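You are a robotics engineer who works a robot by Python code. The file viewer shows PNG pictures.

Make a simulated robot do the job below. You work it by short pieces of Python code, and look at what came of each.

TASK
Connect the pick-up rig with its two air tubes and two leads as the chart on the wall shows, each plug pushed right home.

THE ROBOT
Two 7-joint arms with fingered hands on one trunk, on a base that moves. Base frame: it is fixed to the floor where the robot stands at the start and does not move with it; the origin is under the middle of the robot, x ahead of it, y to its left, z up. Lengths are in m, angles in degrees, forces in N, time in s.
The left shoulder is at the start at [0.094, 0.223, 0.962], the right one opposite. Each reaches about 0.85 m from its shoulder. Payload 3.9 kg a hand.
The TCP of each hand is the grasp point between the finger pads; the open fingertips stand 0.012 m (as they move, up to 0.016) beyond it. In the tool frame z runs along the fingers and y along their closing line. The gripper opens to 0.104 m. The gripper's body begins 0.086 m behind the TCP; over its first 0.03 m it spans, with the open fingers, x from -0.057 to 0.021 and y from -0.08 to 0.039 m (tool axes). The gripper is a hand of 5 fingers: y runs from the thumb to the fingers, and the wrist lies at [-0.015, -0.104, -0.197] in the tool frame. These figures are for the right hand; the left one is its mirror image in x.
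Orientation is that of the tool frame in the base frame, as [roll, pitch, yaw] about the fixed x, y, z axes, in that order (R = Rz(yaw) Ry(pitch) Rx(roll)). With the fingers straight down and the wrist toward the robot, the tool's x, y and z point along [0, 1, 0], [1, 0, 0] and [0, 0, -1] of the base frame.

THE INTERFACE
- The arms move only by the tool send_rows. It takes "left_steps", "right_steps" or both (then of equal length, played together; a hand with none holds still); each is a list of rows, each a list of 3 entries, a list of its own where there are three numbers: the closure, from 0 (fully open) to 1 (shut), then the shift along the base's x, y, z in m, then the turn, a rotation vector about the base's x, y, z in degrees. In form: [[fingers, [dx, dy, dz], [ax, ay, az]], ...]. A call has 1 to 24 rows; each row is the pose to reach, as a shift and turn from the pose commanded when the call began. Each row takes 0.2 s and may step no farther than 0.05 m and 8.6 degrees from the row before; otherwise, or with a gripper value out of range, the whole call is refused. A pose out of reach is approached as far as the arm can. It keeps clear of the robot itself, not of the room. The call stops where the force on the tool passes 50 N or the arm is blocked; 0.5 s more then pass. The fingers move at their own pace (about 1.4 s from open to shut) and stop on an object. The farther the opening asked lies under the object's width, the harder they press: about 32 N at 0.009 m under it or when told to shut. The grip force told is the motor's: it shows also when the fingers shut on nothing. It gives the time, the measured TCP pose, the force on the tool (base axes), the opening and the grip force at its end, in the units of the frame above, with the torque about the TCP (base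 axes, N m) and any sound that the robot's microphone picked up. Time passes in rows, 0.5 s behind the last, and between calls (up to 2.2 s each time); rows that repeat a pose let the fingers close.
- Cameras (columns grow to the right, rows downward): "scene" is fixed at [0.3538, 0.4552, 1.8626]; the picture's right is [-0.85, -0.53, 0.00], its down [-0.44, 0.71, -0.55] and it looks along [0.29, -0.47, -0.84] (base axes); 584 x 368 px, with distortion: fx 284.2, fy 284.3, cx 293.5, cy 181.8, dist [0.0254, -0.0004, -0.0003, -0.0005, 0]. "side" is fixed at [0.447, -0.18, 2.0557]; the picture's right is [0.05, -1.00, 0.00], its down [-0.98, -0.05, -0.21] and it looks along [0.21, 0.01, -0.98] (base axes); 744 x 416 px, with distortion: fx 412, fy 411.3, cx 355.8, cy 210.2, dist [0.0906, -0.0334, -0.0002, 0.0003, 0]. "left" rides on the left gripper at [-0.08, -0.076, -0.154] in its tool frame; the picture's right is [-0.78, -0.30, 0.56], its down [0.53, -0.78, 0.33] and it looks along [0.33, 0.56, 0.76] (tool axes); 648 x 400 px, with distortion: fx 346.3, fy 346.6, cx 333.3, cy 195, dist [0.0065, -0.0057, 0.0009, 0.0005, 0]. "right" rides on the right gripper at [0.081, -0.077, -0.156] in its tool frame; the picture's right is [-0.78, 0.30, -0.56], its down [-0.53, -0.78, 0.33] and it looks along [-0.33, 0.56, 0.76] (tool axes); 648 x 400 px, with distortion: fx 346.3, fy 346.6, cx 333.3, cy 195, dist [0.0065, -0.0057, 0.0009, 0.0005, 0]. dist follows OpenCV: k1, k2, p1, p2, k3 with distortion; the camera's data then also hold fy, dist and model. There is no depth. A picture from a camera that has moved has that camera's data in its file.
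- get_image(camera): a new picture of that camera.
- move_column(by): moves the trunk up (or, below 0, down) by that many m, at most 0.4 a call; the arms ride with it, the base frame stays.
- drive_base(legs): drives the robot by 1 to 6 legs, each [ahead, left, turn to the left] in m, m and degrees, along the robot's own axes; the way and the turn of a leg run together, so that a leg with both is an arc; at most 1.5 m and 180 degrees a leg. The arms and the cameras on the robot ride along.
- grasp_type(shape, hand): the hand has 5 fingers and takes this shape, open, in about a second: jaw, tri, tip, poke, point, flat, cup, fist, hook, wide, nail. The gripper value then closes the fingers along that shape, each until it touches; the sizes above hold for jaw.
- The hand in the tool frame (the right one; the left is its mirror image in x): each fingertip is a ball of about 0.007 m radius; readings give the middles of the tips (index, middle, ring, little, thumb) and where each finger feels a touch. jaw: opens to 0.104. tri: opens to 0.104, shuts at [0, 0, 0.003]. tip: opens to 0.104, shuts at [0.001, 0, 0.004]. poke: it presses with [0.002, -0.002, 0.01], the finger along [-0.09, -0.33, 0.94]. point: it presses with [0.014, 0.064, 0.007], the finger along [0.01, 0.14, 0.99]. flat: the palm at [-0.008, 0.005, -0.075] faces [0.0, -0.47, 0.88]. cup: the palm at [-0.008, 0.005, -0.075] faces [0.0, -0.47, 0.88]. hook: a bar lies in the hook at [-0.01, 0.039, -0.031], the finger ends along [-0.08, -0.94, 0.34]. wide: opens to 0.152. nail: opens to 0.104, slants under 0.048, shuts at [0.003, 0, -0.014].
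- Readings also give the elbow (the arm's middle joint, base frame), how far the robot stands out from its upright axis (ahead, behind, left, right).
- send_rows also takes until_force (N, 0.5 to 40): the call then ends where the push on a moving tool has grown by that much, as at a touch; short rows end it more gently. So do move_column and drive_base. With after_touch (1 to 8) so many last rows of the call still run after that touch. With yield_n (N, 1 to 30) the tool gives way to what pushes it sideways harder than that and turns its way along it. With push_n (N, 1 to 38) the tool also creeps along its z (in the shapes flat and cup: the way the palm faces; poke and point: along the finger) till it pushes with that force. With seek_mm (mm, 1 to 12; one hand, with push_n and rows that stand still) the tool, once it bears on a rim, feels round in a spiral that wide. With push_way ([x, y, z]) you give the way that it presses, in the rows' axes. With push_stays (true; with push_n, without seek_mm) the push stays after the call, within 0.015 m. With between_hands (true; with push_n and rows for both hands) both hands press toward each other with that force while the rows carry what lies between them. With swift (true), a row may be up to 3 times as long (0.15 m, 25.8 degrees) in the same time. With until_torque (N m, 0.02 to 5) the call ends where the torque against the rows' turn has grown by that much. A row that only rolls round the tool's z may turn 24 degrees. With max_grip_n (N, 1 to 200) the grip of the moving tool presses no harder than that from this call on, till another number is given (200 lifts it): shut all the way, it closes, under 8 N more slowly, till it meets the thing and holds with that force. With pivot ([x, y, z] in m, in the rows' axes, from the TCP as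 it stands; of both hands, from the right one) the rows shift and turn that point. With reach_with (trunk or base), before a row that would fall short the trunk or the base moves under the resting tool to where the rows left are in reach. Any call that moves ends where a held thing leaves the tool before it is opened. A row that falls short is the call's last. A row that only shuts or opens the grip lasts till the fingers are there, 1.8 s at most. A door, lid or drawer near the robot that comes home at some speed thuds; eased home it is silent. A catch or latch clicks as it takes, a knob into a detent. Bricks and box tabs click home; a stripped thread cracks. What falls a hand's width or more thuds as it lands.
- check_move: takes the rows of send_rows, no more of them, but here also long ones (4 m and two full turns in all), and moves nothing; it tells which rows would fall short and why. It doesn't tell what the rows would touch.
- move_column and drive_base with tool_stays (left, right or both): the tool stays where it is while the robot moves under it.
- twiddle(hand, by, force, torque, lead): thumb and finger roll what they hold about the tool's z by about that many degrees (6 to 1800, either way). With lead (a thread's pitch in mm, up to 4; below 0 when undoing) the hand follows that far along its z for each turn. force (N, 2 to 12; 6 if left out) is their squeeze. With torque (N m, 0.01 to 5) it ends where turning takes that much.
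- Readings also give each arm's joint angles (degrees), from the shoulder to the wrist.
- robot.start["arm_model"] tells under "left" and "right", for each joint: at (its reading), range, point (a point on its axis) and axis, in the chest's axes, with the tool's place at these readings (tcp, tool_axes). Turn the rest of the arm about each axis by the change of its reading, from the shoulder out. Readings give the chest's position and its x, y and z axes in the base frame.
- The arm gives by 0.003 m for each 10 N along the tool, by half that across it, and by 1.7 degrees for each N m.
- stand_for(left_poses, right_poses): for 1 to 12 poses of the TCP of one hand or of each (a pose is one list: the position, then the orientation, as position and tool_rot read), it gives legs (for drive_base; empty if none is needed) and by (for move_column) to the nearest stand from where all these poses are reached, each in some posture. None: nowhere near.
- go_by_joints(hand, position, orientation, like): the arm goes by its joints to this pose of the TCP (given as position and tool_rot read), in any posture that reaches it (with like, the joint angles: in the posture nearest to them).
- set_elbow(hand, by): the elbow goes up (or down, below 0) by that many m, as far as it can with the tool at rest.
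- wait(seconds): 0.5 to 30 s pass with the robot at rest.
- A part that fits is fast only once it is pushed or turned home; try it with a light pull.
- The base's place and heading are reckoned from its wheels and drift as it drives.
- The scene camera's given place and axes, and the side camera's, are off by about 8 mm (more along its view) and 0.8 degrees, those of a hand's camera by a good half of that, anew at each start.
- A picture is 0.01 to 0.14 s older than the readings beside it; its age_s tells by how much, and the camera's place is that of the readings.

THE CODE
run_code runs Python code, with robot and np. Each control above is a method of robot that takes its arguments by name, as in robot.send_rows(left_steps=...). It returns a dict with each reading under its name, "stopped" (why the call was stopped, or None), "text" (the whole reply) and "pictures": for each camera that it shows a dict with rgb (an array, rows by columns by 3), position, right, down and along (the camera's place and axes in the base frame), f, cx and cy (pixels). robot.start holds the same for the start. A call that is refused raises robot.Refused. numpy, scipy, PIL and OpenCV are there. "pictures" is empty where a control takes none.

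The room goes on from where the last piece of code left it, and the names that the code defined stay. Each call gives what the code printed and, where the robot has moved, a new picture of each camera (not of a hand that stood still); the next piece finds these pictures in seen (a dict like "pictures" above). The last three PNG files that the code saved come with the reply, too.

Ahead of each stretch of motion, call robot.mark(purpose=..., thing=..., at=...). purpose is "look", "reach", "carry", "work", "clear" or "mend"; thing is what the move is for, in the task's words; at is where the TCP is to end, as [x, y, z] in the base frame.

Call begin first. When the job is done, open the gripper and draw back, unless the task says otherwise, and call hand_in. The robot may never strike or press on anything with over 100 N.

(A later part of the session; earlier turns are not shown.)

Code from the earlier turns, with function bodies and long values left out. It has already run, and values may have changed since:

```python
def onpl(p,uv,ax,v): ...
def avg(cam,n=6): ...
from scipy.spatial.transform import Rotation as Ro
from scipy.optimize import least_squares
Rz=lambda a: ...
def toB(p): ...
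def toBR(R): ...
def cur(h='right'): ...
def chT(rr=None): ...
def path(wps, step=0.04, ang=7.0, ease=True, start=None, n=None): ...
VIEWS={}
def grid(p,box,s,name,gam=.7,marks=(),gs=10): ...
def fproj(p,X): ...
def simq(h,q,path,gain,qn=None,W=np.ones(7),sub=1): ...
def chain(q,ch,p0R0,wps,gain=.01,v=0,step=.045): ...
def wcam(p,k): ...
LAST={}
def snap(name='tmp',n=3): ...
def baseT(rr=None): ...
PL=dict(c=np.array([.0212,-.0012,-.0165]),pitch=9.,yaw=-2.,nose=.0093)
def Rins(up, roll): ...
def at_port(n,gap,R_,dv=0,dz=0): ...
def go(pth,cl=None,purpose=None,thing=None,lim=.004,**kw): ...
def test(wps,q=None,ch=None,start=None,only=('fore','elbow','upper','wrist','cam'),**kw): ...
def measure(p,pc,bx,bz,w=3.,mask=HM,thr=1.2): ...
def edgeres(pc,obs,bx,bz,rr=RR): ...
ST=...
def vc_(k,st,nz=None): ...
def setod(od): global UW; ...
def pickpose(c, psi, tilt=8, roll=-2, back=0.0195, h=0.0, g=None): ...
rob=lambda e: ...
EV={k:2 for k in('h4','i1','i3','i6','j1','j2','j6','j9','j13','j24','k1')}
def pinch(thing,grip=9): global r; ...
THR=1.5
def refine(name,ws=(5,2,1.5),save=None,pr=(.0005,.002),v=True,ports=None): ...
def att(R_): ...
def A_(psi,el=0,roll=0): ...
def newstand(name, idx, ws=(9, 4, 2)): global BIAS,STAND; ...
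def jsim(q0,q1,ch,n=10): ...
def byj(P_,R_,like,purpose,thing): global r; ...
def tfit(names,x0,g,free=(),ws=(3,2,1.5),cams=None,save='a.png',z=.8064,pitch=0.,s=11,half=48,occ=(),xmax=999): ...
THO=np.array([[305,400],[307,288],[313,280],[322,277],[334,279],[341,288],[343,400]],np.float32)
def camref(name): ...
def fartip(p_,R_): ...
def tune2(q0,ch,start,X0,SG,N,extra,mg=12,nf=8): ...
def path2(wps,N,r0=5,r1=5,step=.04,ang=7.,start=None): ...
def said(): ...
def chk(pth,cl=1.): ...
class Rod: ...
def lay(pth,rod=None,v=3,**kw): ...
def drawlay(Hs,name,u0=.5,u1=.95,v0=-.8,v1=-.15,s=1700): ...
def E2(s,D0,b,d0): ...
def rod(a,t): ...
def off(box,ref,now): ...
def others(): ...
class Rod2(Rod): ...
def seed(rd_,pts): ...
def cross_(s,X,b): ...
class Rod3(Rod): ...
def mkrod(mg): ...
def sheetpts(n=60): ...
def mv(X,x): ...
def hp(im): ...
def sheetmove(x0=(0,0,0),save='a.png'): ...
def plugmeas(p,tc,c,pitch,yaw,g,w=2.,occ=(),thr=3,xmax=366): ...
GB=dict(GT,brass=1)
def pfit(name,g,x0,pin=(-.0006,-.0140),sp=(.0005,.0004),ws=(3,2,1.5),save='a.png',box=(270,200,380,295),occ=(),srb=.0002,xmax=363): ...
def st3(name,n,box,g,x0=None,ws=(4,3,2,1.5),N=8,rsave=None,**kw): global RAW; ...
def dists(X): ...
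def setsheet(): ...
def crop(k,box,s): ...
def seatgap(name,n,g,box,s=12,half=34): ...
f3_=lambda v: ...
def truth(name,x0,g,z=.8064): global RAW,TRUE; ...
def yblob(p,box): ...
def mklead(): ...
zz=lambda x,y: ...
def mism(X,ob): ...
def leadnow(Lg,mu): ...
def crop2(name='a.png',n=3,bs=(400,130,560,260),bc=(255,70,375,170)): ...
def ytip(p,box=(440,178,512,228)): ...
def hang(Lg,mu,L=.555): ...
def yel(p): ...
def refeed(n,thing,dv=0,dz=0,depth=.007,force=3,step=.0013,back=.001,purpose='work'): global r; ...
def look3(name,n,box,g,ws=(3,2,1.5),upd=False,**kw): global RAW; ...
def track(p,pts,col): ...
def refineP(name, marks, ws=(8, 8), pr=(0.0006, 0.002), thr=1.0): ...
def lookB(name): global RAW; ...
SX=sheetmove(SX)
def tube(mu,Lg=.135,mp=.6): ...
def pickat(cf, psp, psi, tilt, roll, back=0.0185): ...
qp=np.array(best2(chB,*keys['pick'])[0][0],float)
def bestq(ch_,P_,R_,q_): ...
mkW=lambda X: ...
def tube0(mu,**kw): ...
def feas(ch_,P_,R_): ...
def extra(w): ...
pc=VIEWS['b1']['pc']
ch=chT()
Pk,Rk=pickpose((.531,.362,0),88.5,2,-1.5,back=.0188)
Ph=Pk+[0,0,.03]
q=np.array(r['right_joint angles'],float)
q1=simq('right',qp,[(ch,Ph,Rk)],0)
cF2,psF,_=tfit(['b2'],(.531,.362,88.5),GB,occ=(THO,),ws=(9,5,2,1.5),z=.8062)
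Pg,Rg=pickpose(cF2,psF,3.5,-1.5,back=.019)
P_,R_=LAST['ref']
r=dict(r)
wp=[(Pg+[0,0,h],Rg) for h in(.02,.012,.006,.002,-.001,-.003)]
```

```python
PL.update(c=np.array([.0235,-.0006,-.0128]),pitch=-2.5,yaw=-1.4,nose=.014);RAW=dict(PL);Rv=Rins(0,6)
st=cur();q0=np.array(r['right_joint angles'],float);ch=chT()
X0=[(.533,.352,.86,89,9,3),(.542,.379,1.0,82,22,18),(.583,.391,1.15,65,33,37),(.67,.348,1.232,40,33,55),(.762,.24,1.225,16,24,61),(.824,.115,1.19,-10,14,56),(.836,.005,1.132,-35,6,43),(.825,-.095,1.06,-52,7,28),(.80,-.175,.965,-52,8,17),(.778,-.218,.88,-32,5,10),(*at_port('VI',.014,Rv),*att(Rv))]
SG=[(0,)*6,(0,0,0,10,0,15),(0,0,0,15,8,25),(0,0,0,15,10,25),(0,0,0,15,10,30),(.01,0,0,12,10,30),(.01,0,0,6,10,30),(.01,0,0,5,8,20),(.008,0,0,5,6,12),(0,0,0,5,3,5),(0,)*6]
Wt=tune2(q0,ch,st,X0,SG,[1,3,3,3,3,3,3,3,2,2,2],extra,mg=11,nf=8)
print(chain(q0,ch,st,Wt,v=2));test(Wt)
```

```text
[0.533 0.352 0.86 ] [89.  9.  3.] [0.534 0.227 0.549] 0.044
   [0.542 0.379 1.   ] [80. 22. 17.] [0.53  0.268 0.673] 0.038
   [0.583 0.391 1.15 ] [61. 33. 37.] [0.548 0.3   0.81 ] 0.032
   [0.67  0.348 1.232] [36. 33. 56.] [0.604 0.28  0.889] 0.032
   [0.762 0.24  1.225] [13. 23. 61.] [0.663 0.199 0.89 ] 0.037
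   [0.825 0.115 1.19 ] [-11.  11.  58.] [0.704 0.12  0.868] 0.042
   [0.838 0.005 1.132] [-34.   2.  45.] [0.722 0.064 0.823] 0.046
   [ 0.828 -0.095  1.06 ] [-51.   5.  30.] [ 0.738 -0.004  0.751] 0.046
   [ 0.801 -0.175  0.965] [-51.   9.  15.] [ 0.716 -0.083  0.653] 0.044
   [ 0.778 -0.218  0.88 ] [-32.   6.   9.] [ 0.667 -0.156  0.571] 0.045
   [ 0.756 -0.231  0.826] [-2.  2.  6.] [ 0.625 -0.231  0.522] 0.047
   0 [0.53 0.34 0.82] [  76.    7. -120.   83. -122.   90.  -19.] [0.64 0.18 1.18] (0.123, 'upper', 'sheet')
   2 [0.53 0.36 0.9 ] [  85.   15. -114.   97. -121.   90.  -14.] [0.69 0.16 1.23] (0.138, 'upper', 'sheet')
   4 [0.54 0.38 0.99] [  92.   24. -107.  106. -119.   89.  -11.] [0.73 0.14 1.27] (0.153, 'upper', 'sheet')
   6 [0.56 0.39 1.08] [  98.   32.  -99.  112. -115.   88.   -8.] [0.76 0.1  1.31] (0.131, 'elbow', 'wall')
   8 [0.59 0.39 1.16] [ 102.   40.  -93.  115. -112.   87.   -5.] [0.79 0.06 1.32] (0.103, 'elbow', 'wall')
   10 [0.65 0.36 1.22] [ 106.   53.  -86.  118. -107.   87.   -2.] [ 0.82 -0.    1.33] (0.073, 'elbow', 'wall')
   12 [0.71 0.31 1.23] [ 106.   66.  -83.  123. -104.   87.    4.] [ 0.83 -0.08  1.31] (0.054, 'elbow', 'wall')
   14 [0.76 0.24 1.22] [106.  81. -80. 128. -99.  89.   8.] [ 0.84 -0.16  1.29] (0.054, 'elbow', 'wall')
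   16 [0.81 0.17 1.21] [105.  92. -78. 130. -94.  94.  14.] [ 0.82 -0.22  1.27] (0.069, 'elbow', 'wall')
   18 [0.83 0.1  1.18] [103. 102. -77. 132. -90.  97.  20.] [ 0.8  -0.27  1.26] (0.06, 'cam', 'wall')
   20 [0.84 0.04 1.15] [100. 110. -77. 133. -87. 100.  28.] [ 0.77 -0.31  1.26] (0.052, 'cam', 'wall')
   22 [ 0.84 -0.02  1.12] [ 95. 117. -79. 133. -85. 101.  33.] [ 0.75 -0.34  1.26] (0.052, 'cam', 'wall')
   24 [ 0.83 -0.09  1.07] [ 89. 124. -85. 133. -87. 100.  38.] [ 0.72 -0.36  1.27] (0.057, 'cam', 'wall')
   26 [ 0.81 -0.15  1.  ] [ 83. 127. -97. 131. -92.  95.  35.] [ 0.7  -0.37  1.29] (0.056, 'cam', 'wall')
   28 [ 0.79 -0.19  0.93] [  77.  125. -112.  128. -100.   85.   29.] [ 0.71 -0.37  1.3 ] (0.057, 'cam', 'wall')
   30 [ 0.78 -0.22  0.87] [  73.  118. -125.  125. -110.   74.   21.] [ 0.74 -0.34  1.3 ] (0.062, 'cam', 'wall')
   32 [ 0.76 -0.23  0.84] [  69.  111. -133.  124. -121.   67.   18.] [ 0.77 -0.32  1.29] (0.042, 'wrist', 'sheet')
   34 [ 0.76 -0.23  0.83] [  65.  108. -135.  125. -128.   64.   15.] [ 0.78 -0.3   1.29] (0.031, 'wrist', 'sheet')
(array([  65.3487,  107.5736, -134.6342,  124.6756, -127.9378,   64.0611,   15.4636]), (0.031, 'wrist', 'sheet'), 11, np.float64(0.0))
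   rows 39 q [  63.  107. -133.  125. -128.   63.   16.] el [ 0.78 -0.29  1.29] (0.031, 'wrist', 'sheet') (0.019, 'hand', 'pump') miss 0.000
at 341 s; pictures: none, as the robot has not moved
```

```python
Pk,Rk=st;Hs=[]
for mu in(.08,.2,.5):
    rd=tube0(mu);print(mu);rd,H=lay(path(Wt+[(at_port('VI',-.014,Rv),Rv)],start=(Pk,Rk),step=.025,ang=5),rd,v=0);Hs.append(H)
    for i in range(32,len(H),3):print('  ',i,H[i][0].round(3),H[i][-1].round(3))
    print(rd.far())
drawlay(Hs,'a.png',u0=.46,v0=-.35,v1=.45,s=1500)
```

```text
len 0.313
0.08
   32 [0.812 0.09  1.189] [0.707 0.114 0.87 ]
   35 [0.82  0.039 1.163] [0.716 0.085 0.849]
   38 [ 0.822 -0.014  1.131] [0.726 0.055 0.819]
   41 [ 0.816 -0.071  1.088] [0.694 0.064 0.802]
   44 [ 0.806 -0.12   1.039] [0.664 0.091 0.802]
   47 [ 0.79  -0.163  0.982] [0.65  0.101 0.802]
   50 [ 0.772 -0.203  0.914] [0.621 0.087 0.803]
   53 [ 0.756 -0.22   0.87 ] [0.619 0.091 0.804]
   56 [ 0.745 -0.23   0.843] [0.666 0.095 0.804]
   59 [ 0.771 -0.232  0.839] [0.682 0.083 0.805]
(array([0.682, 0.069, 0.805]), 93, -2)
len 0.313
0.2
   32 [0.812 0.09  1.189] [0.707 0.114 0.87 ]
   35 [0.82  0.039 1.163] [0.716 0.085 0.849]
   38 [ 0.822 -0.014  1.131] [0.726 0.055 0.819]
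   41 [ 0.816 -0.071  1.088] [0.701 0.064 0.802]
   44 [ 0.806 -0.12   1.039] [0.675 0.096 0.801]
   47 [ 0.79  -0.163  0.982] [0.667 0.107 0.801]
   50 [ 0.772 -0.203  0.914] [0.665 0.101 0.803]
   53 [ 0.756 -0.22   0.87 ] [0.659 0.099 0.805]
   56 [ 0.745 -0.23   0.843] [0.661 0.096 0.804]
   59 [ 0.771 -0.232  0.839] [0.669 0.083 0.805]
(array([0.671, 0.069, 0.805]), 97, -1)
len 0.313
0.5
   32 [0.812 0.09  1.189] [0.707 0.114 0.87 ]
   35 [0.82  0.039 1.163] [0.716 0.085 0.849]
   38 [ 0.822 -0.014  1.131] [0.726 0.055 0.819]
   41 [ 0.816 -0.071  1.088] [0.724 0.045 0.801]
   44 [ 0.806 -0.12   1.039] [0.724 0.046 0.8  ]
   47 [ 0.79  -0.163  0.982] [0.718 0.088 0.802]
   50 [ 0.772 -0.203  0.914] [0.716 0.097 0.804]
   53 [ 0.756 -0.22   0.87 ] [0.714 0.097 0.806]
   56 [ 0.745 -0.23   0.843] [0.712 0.096 0.805]
   59 [ 0.771 -0.232  0.839] [0.709 0.082 0.806]
(array([0.707, 0.068, 0.806]), 83, 0)
at 341 s; pictures: a.png
```

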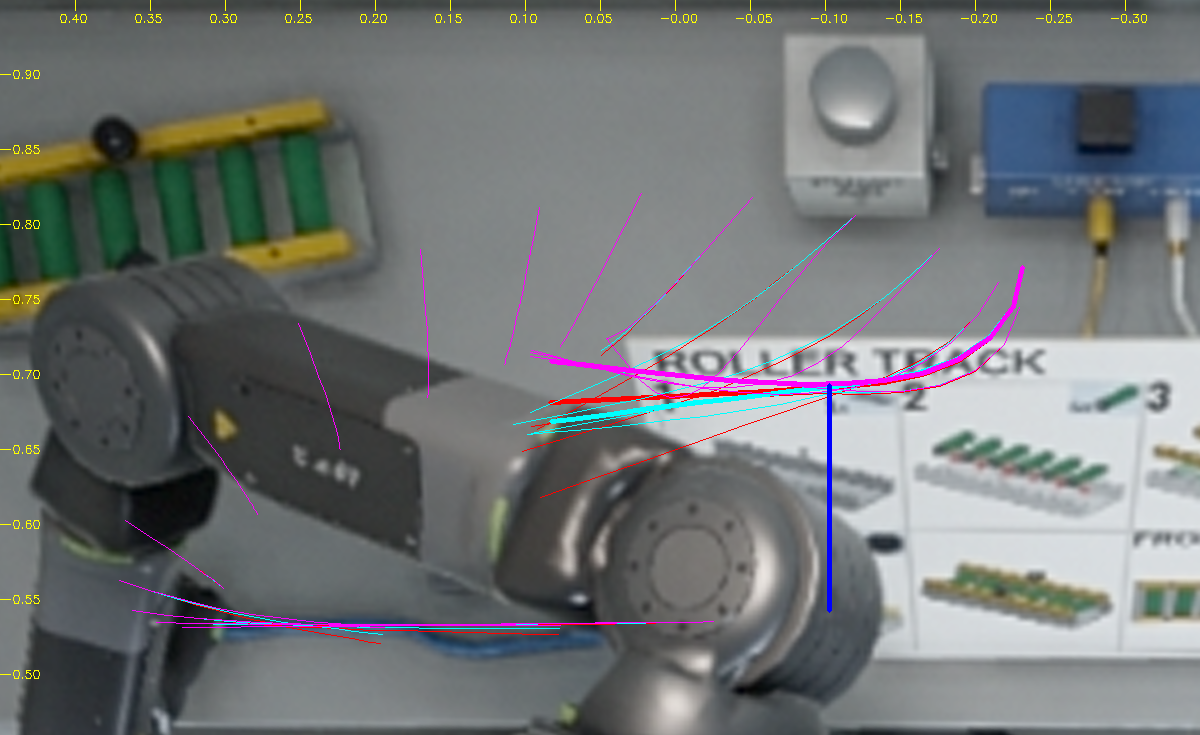

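```python
pth=path2(Wt[:4],22,4,6);chk(pth);go(pth,[1.]*len(pth),'carry','blue tube',max_grip_n=22)
snap('b4',6);RAW=pfit('b4',GB,np.r_[PL['c'],PL['pitch'],PL['yaw']],ws=(7,5,3,2,1.5));print(fartip(*cur()))
```

```text
max step 0.031 turn 5.0
   check: every row is in reach
right fingertips at the last pose, as now bent (base frame): [[0.653, 0.383, 1.231], [0.65, 0.342, 1.255], [0.639, 0.328, 1.25], [0.633, 0.317, 1.247], [0.637, 0.384, 1.248]]
t 346.4 stopped None | pos [0.6397, 0.3943, 1.2299] T [0.6638 0.3522 1.2299] rot [-124.5, -33.2, 40.6] F [0.7, -0.5, -0.5] w 0.0067 22.0 q [104.9, 58.1, -84.0, 121.0, -107.5, 85.7, 0.4] el [0.826, 0.0282, 1.3212] chest [0.2922, -0.0494, 1.2689]
    right_touch : [[0.0029, 0.0046, -0.0123], None, None, None, [0.0042, -0.0074, -0.0141]]
    right joints allow a turn about the tool's z of : [320.0, -70.0]
   now [0.6708 0.3484 1.2299] aim [0.67  0.348 1.232] elbow [ 0.83 -0.03  1.32] (0.062, 'elbow', 'wall')
b4 c [ 0.0249 -0.0018 -0.0144] pitch 1.5(0.8) yaw -2.3 rb 0.00668 at pinch [ 0.0033 -0.001  -0.0138] tip [ 0.0389 -0.0024 -0.0147] rms 0.21
(array([0.6051, 0.2802, 0.8863]), np.float64(0.03167027195377869))
at 347 s; pictures: scene, right, side, a.png
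```

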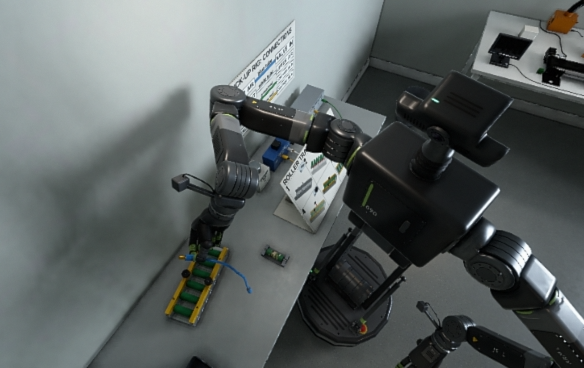

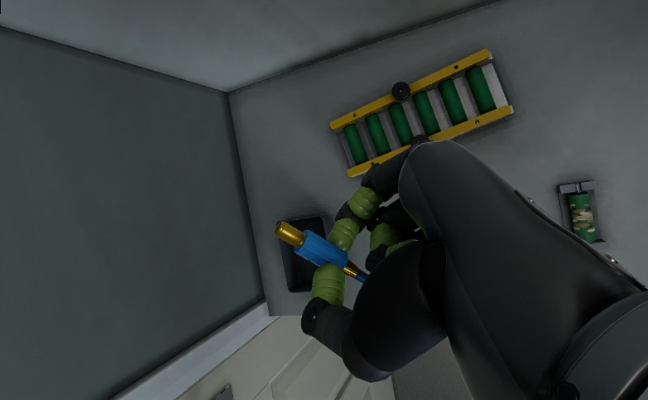

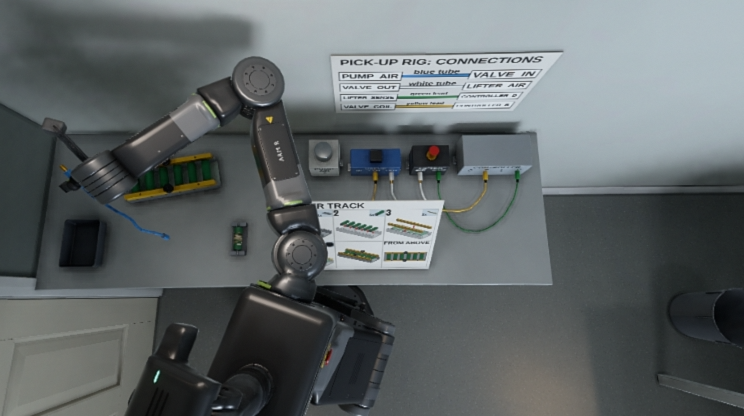

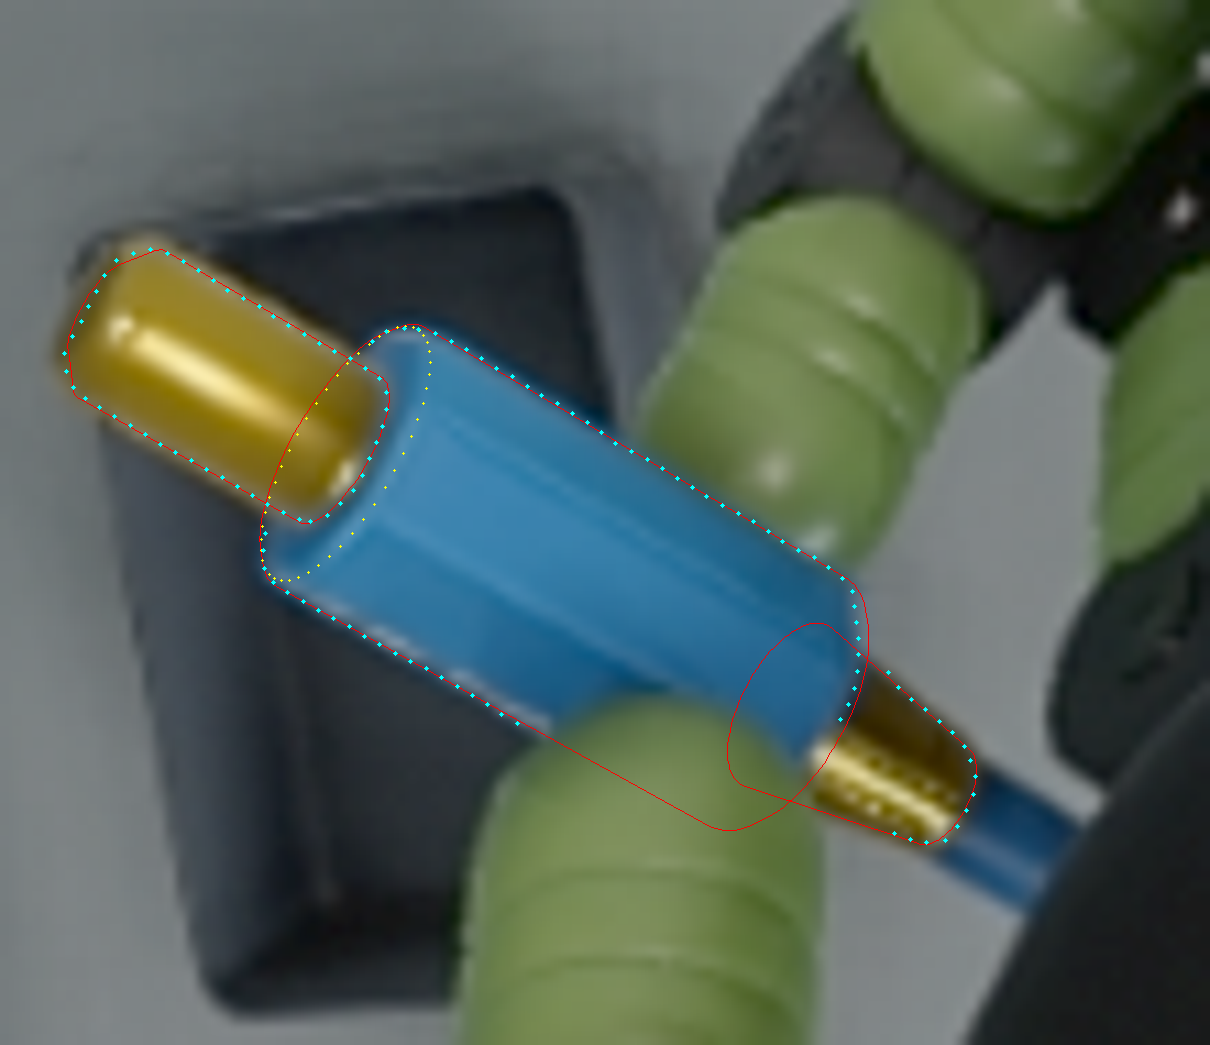

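```python
ps=avg('side',3);pcn=avg('scene',3);cS=wcam(ps,'S');cC=wcam(pcn,'C')
grid(ps,(140,215,190,255),14,'a.png',gs=5);grid(pcn,(225,265,275,305),14,'b.png',gs=5)
ft=fartip(*cur())[0];print(fproj(cS,ft),fproj(cC,ft))
```

```text
[[177.9458 236.2152]] [[252.2787 285.7487]]
at 349 s; pictures: a.png, b.png
```

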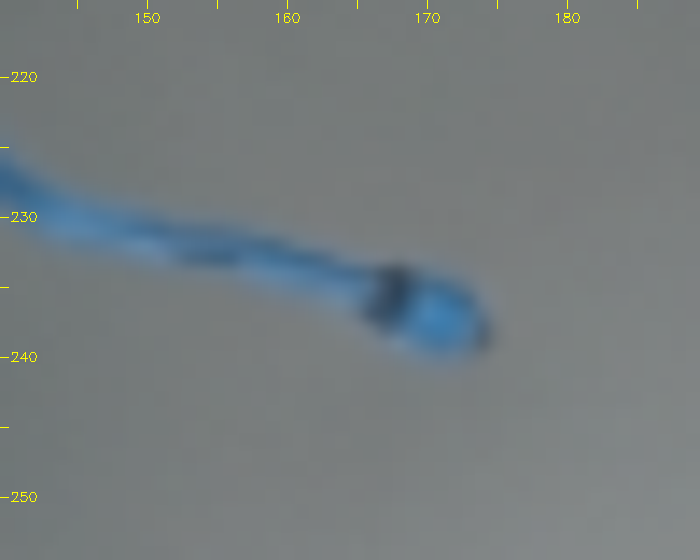

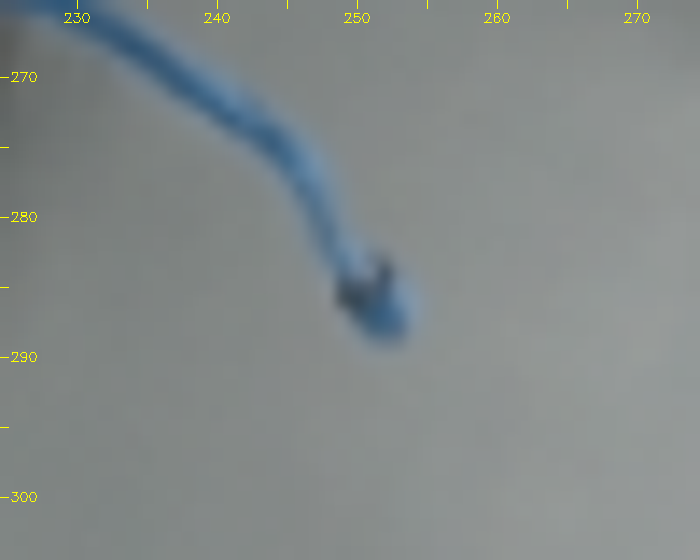

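```python
W2=Wt[4:7]+[(np.array((.828,-.102,1.06)),A_(-51,5,30))]
print(chain(np.array(r['right_joint angles'],float),chT(),cur(),W2))
pth=path2(W2,24,6,4);chk(pth);go(pth,[1.]*len(pth),'carry','blue tube')
snap('b5',6);RAW=pfit('b5',GB,np.r_[RAW['c'],RAW['pitch'],RAW['yaw']],ws=(7,5,3,2,1.5));crop2('b.png',bs=(210,120,410,280),bc=(230,130,350,280))
```

```text
(array([ 86.7328, 125.4458, -85.7909, 132.9153, -87.129 ,  98.5607,  38.35  ]), (0.05, 'elbow', 'wall'), 11, np.float64(0.0))
   max step 0.031 turn 5.5
   check: every row is in reach
right fingertips at the last pose, as now bent (base frame): [[0.822, -0.055, 1.068], [0.803, -0.052, 1.111], [0.79, -0.041, 1.116], [0.78, -0.033, 1.12], [0.835, -0.042, 1.079]]
t 354.8 stopped None | pos [0.8293, -0.0419, 1.061] T [ 0.8249 -0.0954  1.061 ] rot [-150.0, -4.9, -46.4] F [-0.1, -0.6, -1.0] w 0.0064 22.1 q [87.2, 125.5, -86.9, 133.0, -87.8, 98.1, 38.3] el [0.7381, -0.3181, 1.2857] chest [0.2914, -0.0517, 1.273]
    right_touch : [[0.0025, 0.0053, -0.0123], None, None, None, [0.0037, -0.0085, -0.0136]]
    right joints allow a turn about the tool's z of : [80.0, -30.0]
   now [ 0.8264 -0.1011  1.061 ] aim [ 0.828 -0.102  1.06 ] elbow [ 0.71 -0.37  1.28] (0.102, 'wrist', 'wall')
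b5 c [ 0.0249 -0.0012 -0.0135] pitch -0.5(0.9) yaw -0.4 rb 0.00645 at pinch [ 0.0033 -0.0011 -0.0137] tip [ 0.0389 -0.0013 -0.0134] rms 0.29
at 355 s; pictures: scene, right, side, a.png, b.png
```

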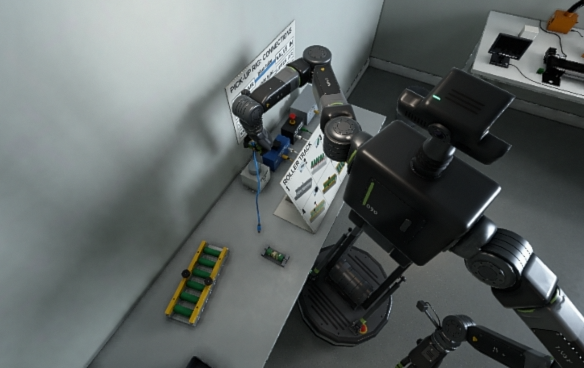

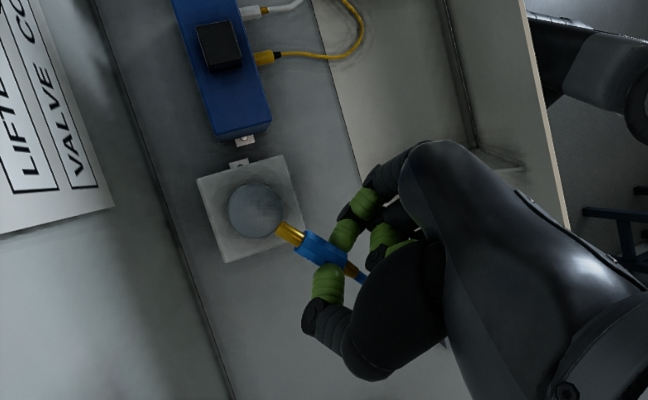

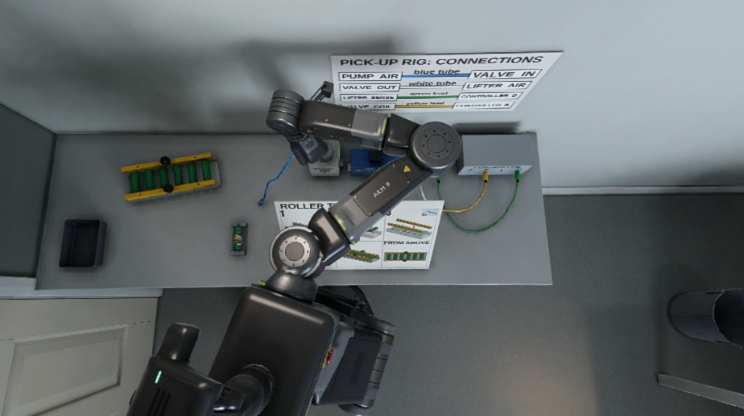

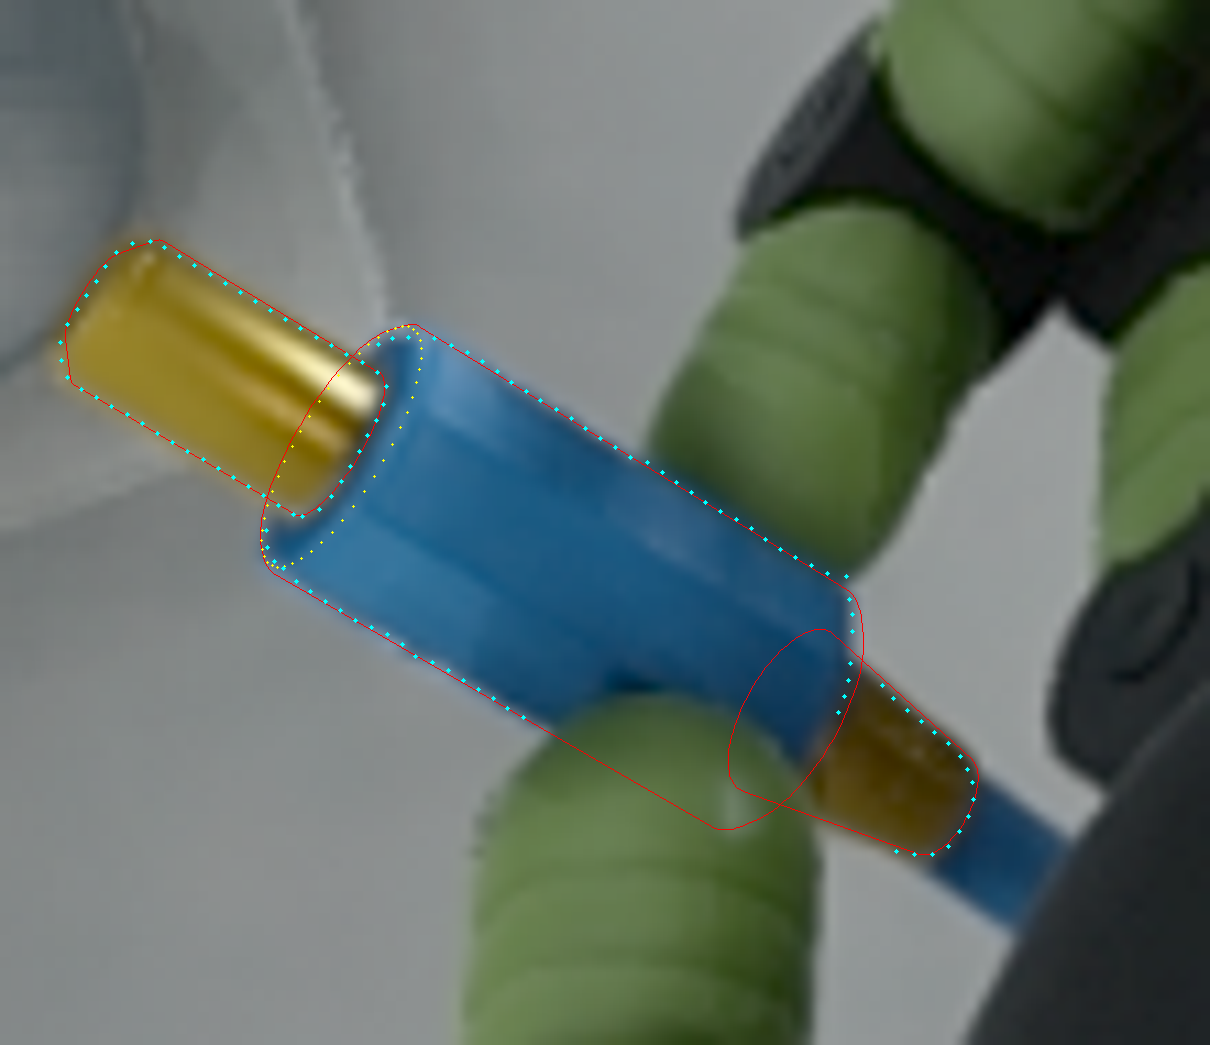

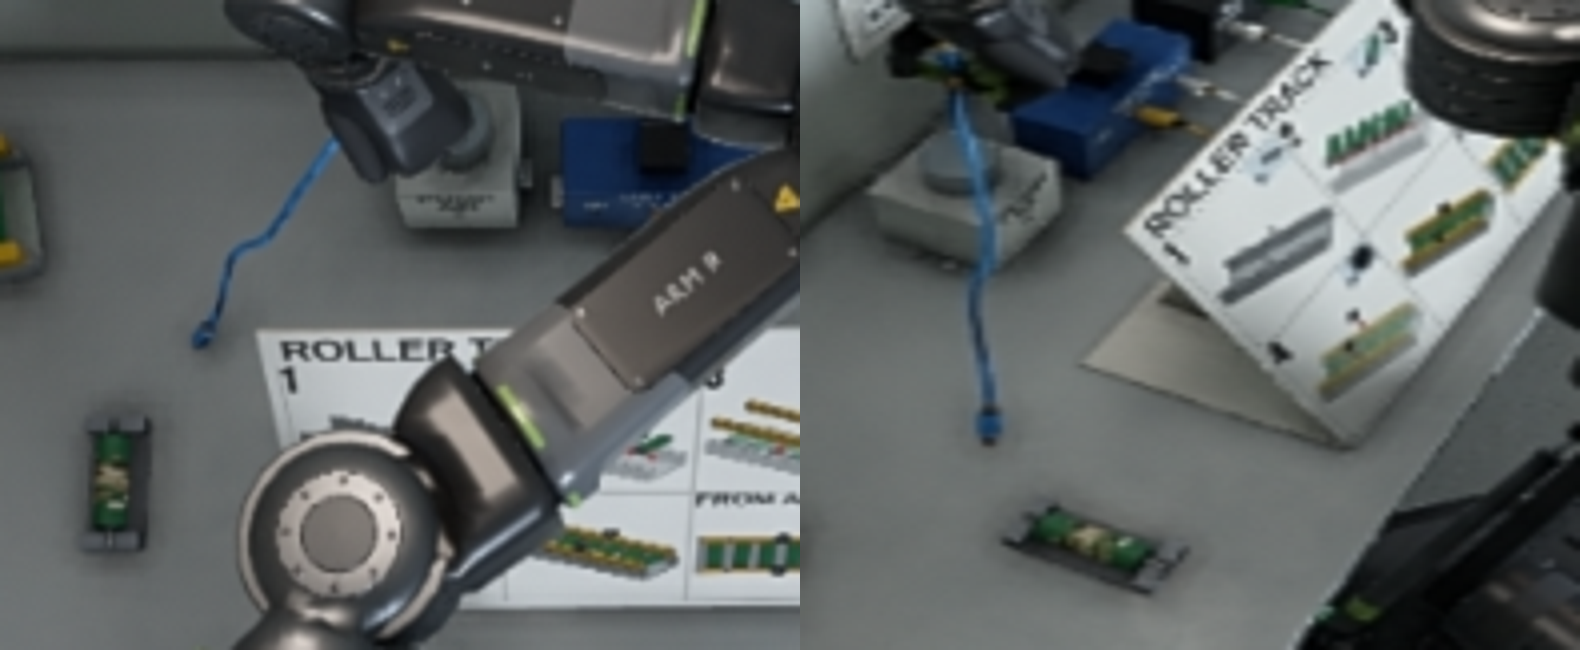

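```python
od0=np.array(ST['od'][4]).copy();refine('b5',ws=(7,4,2),save='a.png');print(od0)
def fitod(names,idx=4):
    od=np.array(ST['od'][idx]).copy();EV0={k:EV.get(k) for k in names}
    for k in names:EV[k]=idx
    OB={k:measure(VIEWS[k],VIEWS[k]['pc'],ST['bx'],ST['bz'],w=2,thr=THR) for k in names}
    def res(x):
        ST['od'][idx]=x[:3];o=[(x[:3]-od)/[.01,.01,.015]]
        for i,k in enumerate(names):
            nz=x[3+6*i:9+6*i];pc=vc_(k,ST,nz);o+=[nz/np.r_[[.0006]*3,[.002]*3]]+[rob(e/.4)/np.sqrt(max(1,len(e)/3)) for e in edgeres(pc,OB[k],ST['bx'],ST['bz'],ST['rr'])]
        return np.concatenate(o)
    x=least_squares(res,np.r_[od,np.zeros(6*len(names))],x_scale=.001).x;ST['od'][idx]=x[:3];setod(x[:3])
    for i,k in enumerate(names):
        ST['nz'][k]=x[3+6*i:9+6*i]
        if EV0[k] is None:del EV[k]
    print('od',x[:3].round(4),'base',np.round(baseT(),3),(x[3:].reshape(-1,6)*1000).round(1))
fitod(['b1','b5']);refine('b5',ws=(3,2))
PL.update(c=np.array([.0249,-.0013,-.0137]),pitch=0.,yaw=-.5);Rv=Rins(0,6);Rv=Rz(2)@Rv
W3=[((.803,-.187,.965),A_(-55,8,16)),((.781,-.229,.882),A_(-35,4,9)),(at_port('VI',.014,Rv),Rv)]
print(chain(np.array(r['right_joint angles'],float),chT(),cur(),W3,v=2));test(W3)
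```

```text
b5 TCP [ 0.8269 -0.1017  1.0604] vs readings [ 0.1 -0.3 -0.2] sd [0.3 0.3 0.4] rot [-0.08 -0.04  0.15] [('p001', 18, -0.3), ('p011', 17, 0.4), ('p101', 18, -0.1), ('p111', 21, -0.4), ('v010', 10, 0.0), ('v101', 28, -0.3), ('v111', 30, 0.9), ('v201', 20, -0.2), ('v211', 18, -0.1)] {}
[-0.0022 -0.0054 -0.0122]
od [-0.0005 -0.0057 -0.0058] base [ 0.298 -0.043 69.964] [[ 0.1  0.2 -0.2  0.5  0.3 -0.4]
 [-0.1 -0.2 -0.3 -0.8  0.2  1.1]]
b5 TCP [ 0.8266 -0.1018  1.0603] vs readings [ 0.1 -0.3 -0.3] sd [0.3 0.3 0.4] rot [-0.06 -0.01  0.06] [('p001', 19, -0.2), ('p011', 17, 0.5), ('p101', 18, 0.1), ('p111', 21, -0.2), ('v010', 11, 0.0), ('v101', 28, -0.8), ('v111', 29, 0.2), ('v201', 20, -0.1), ('v211', 20, -0.0)] {}
   0 [ 0.82 -0.12  1.04] [ 85. 127. -90. 133. -89.  96.  38.] [ 0.71 -0.38  1.29] (0.059, 'cam', 'wall')
   2 [ 0.81 -0.17  0.98] [  80.  128. -102.  129.  -93.   90.   36.] [ 0.7  -0.38  1.3 ] (0.058, 'cam', 'wall')
   4 [ 0.79 -0.21  0.92] [  76.  126. -115.  125. -100.   80.   26.] [ 0.71 -0.37  1.31] (0.053, 'cam', 'wall')
   6 [ 0.78 -0.23  0.87] [  72.  119. -125.  122. -107.   72.   18.] [ 0.74 -0.35  1.31] (0.053, 'cam', 'wall')
   8 [ 0.77 -0.23  0.84] [  69.  112. -131.  122. -116.   66.   16.] [ 0.76 -0.32  1.3 ] (0.053, 'wrist', 'sheet')
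   10 [ 0.76 -0.23  0.83] [  65.  107. -135.  123. -126.   63.   13.] [ 0.78 -0.3   1.29] (0.035, 'wrist', 'sheet')
   11 [ 0.75 -0.23  0.83] [  64.  106. -134.  124. -128.   63.   13.] [ 0.78 -0.3   1.29] (0.031, 'wrist', 'sheet')
(array([  63.962 ,  106.2944, -134.3097,  124.0237, -127.8327,   62.9486,   12.6924]), (0.031, 'wrist', 'sheet'), 11, np.float64(0.0))
   rows 13 q [  63.  106. -134.  124. -128.   63.   13.] el [ 0.79 -0.29  1.3 ] (0.031, 'wrist', 'sheet') (0.014, 'hand', 'valve') miss 0.000
at 355 s; pictures: a.png
```

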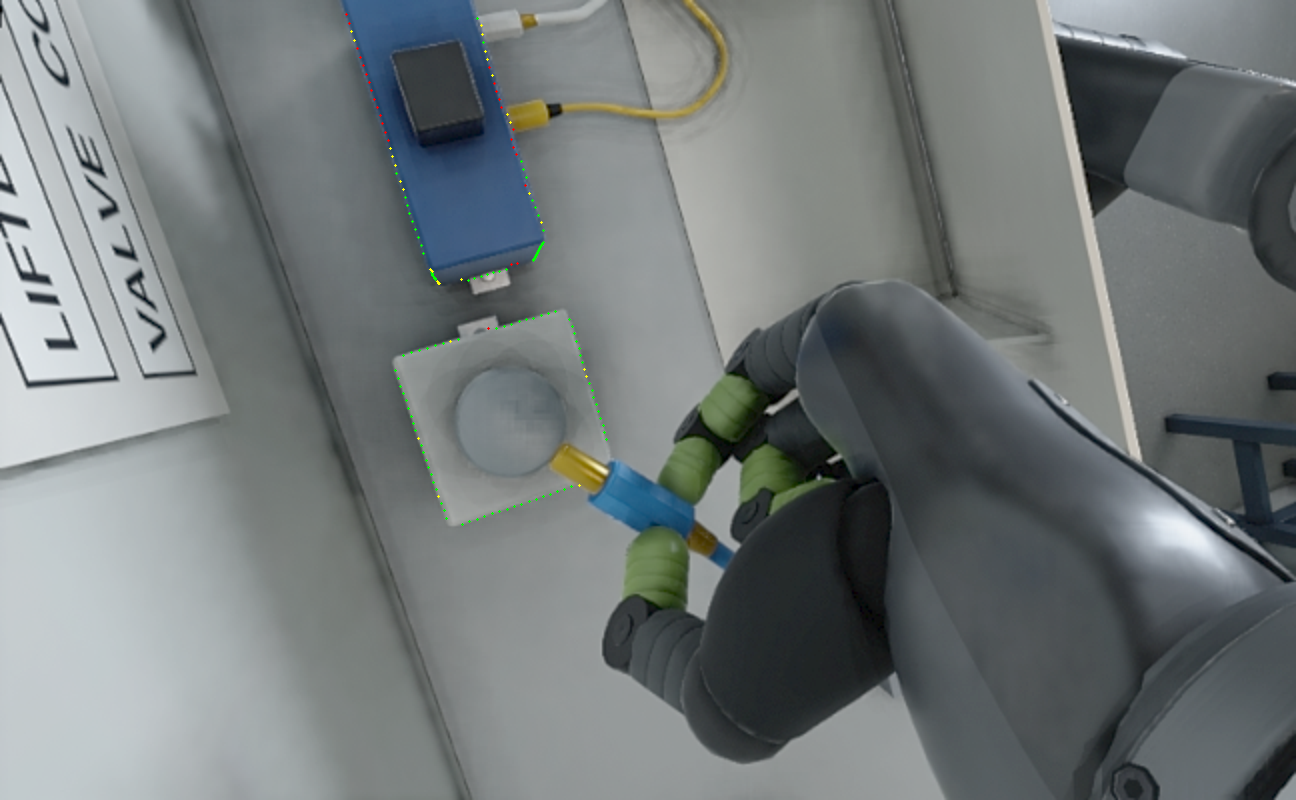

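```python
Rv=Rz(4)@Rins(0,6)
W3=[((.803,-.187,.965),A_(-55,8,16)),((.779,-.229,.882),A_(-35,4,9)),(at_port('VI',.011,Rv,dv=.002),Rv)]
test(W3);pth=path2(W3,21,3,7);go(pth,[1.]*len(pth),'carry','blue tube')
look3('b6','VI','valve',GB,ws=(8,5,3,2,1.5),upd=True,save='b.png');crop2('c.png',bs=(210,120,410,280),bc=(230,130,350,280));SX=sheetmove(SX,save=None)
```

```text
rows 13 q [  63.  106. -133.  124. -129.   63.   12.] el [ 0.79 -0.29  1.3 ] (0.031, 'wrist', 'sheet') (0.014, 'hand', 'valve') miss 0.000
   max step 0.030 turn 5.2
t 359.7 stopped None | pos [0.7718, -0.1778, 0.8242] T [ 0.7587 -0.2273  0.8242] rot [-173.7, -0.1, 7.0] F [0.8, 0.5, -0.7] w 0.0064 22.2 q [50.4, 103.8, -124.1, 123.7, -128.4, 58.4, 14.8] el [0.8116, -0.2153, 1.3041] chest [0.2916, -0.0515, 1.2734]
    right_touch : [[0.0023, 0.0047, -0.0108], None, None, None, [0.0028, -0.0076, -0.0141]]
    right joints allow a turn about the tool's z of : [200.0, -30.0]
   now [ 0.7592 -0.2328  0.8242] aim [ 0.7574 -0.2328  0.8257] elbow [ 0.79 -0.28  1.3 ] (0.032, 'wrist', 'sheet')
b6 TCP [ 0.759  -0.2308  0.8252] vs readings [-0.3  1.9  0.7] sd [0.1 0.1 0.2] rot [-0.11 -0.03  0.28] [('p001', 14, -0.2), ('v010', 13, 0.3), ('v101', 19, 0.3), ('v111', 17, 0.1), ('v201', 20, 0.9), ('v211', 20, 0.2)] {}
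b6 c [ 0.0247 -0.0017 -0.0139] pitch 0.5(0.8) yaw -1.6 rb 0.00644 at pinch [ 0.0033 -0.0011 -0.0137] tip [ 0.0387 -0.0021 -0.014 ] rms 0.30
   nose-hole mm [-9.7  4.4 -0.1] pinch [-45.2   1.4  -0.6] plug up 0.7 left 4.8
sheet moved by u -0.0251 v 0.0290 turn -0.8  -> 0.0384 corners [0.0376, 0.0415, 0.0353, 0.0395]
at 360 s; pictures: scene, right, side, b.png, a.png, c.png
```

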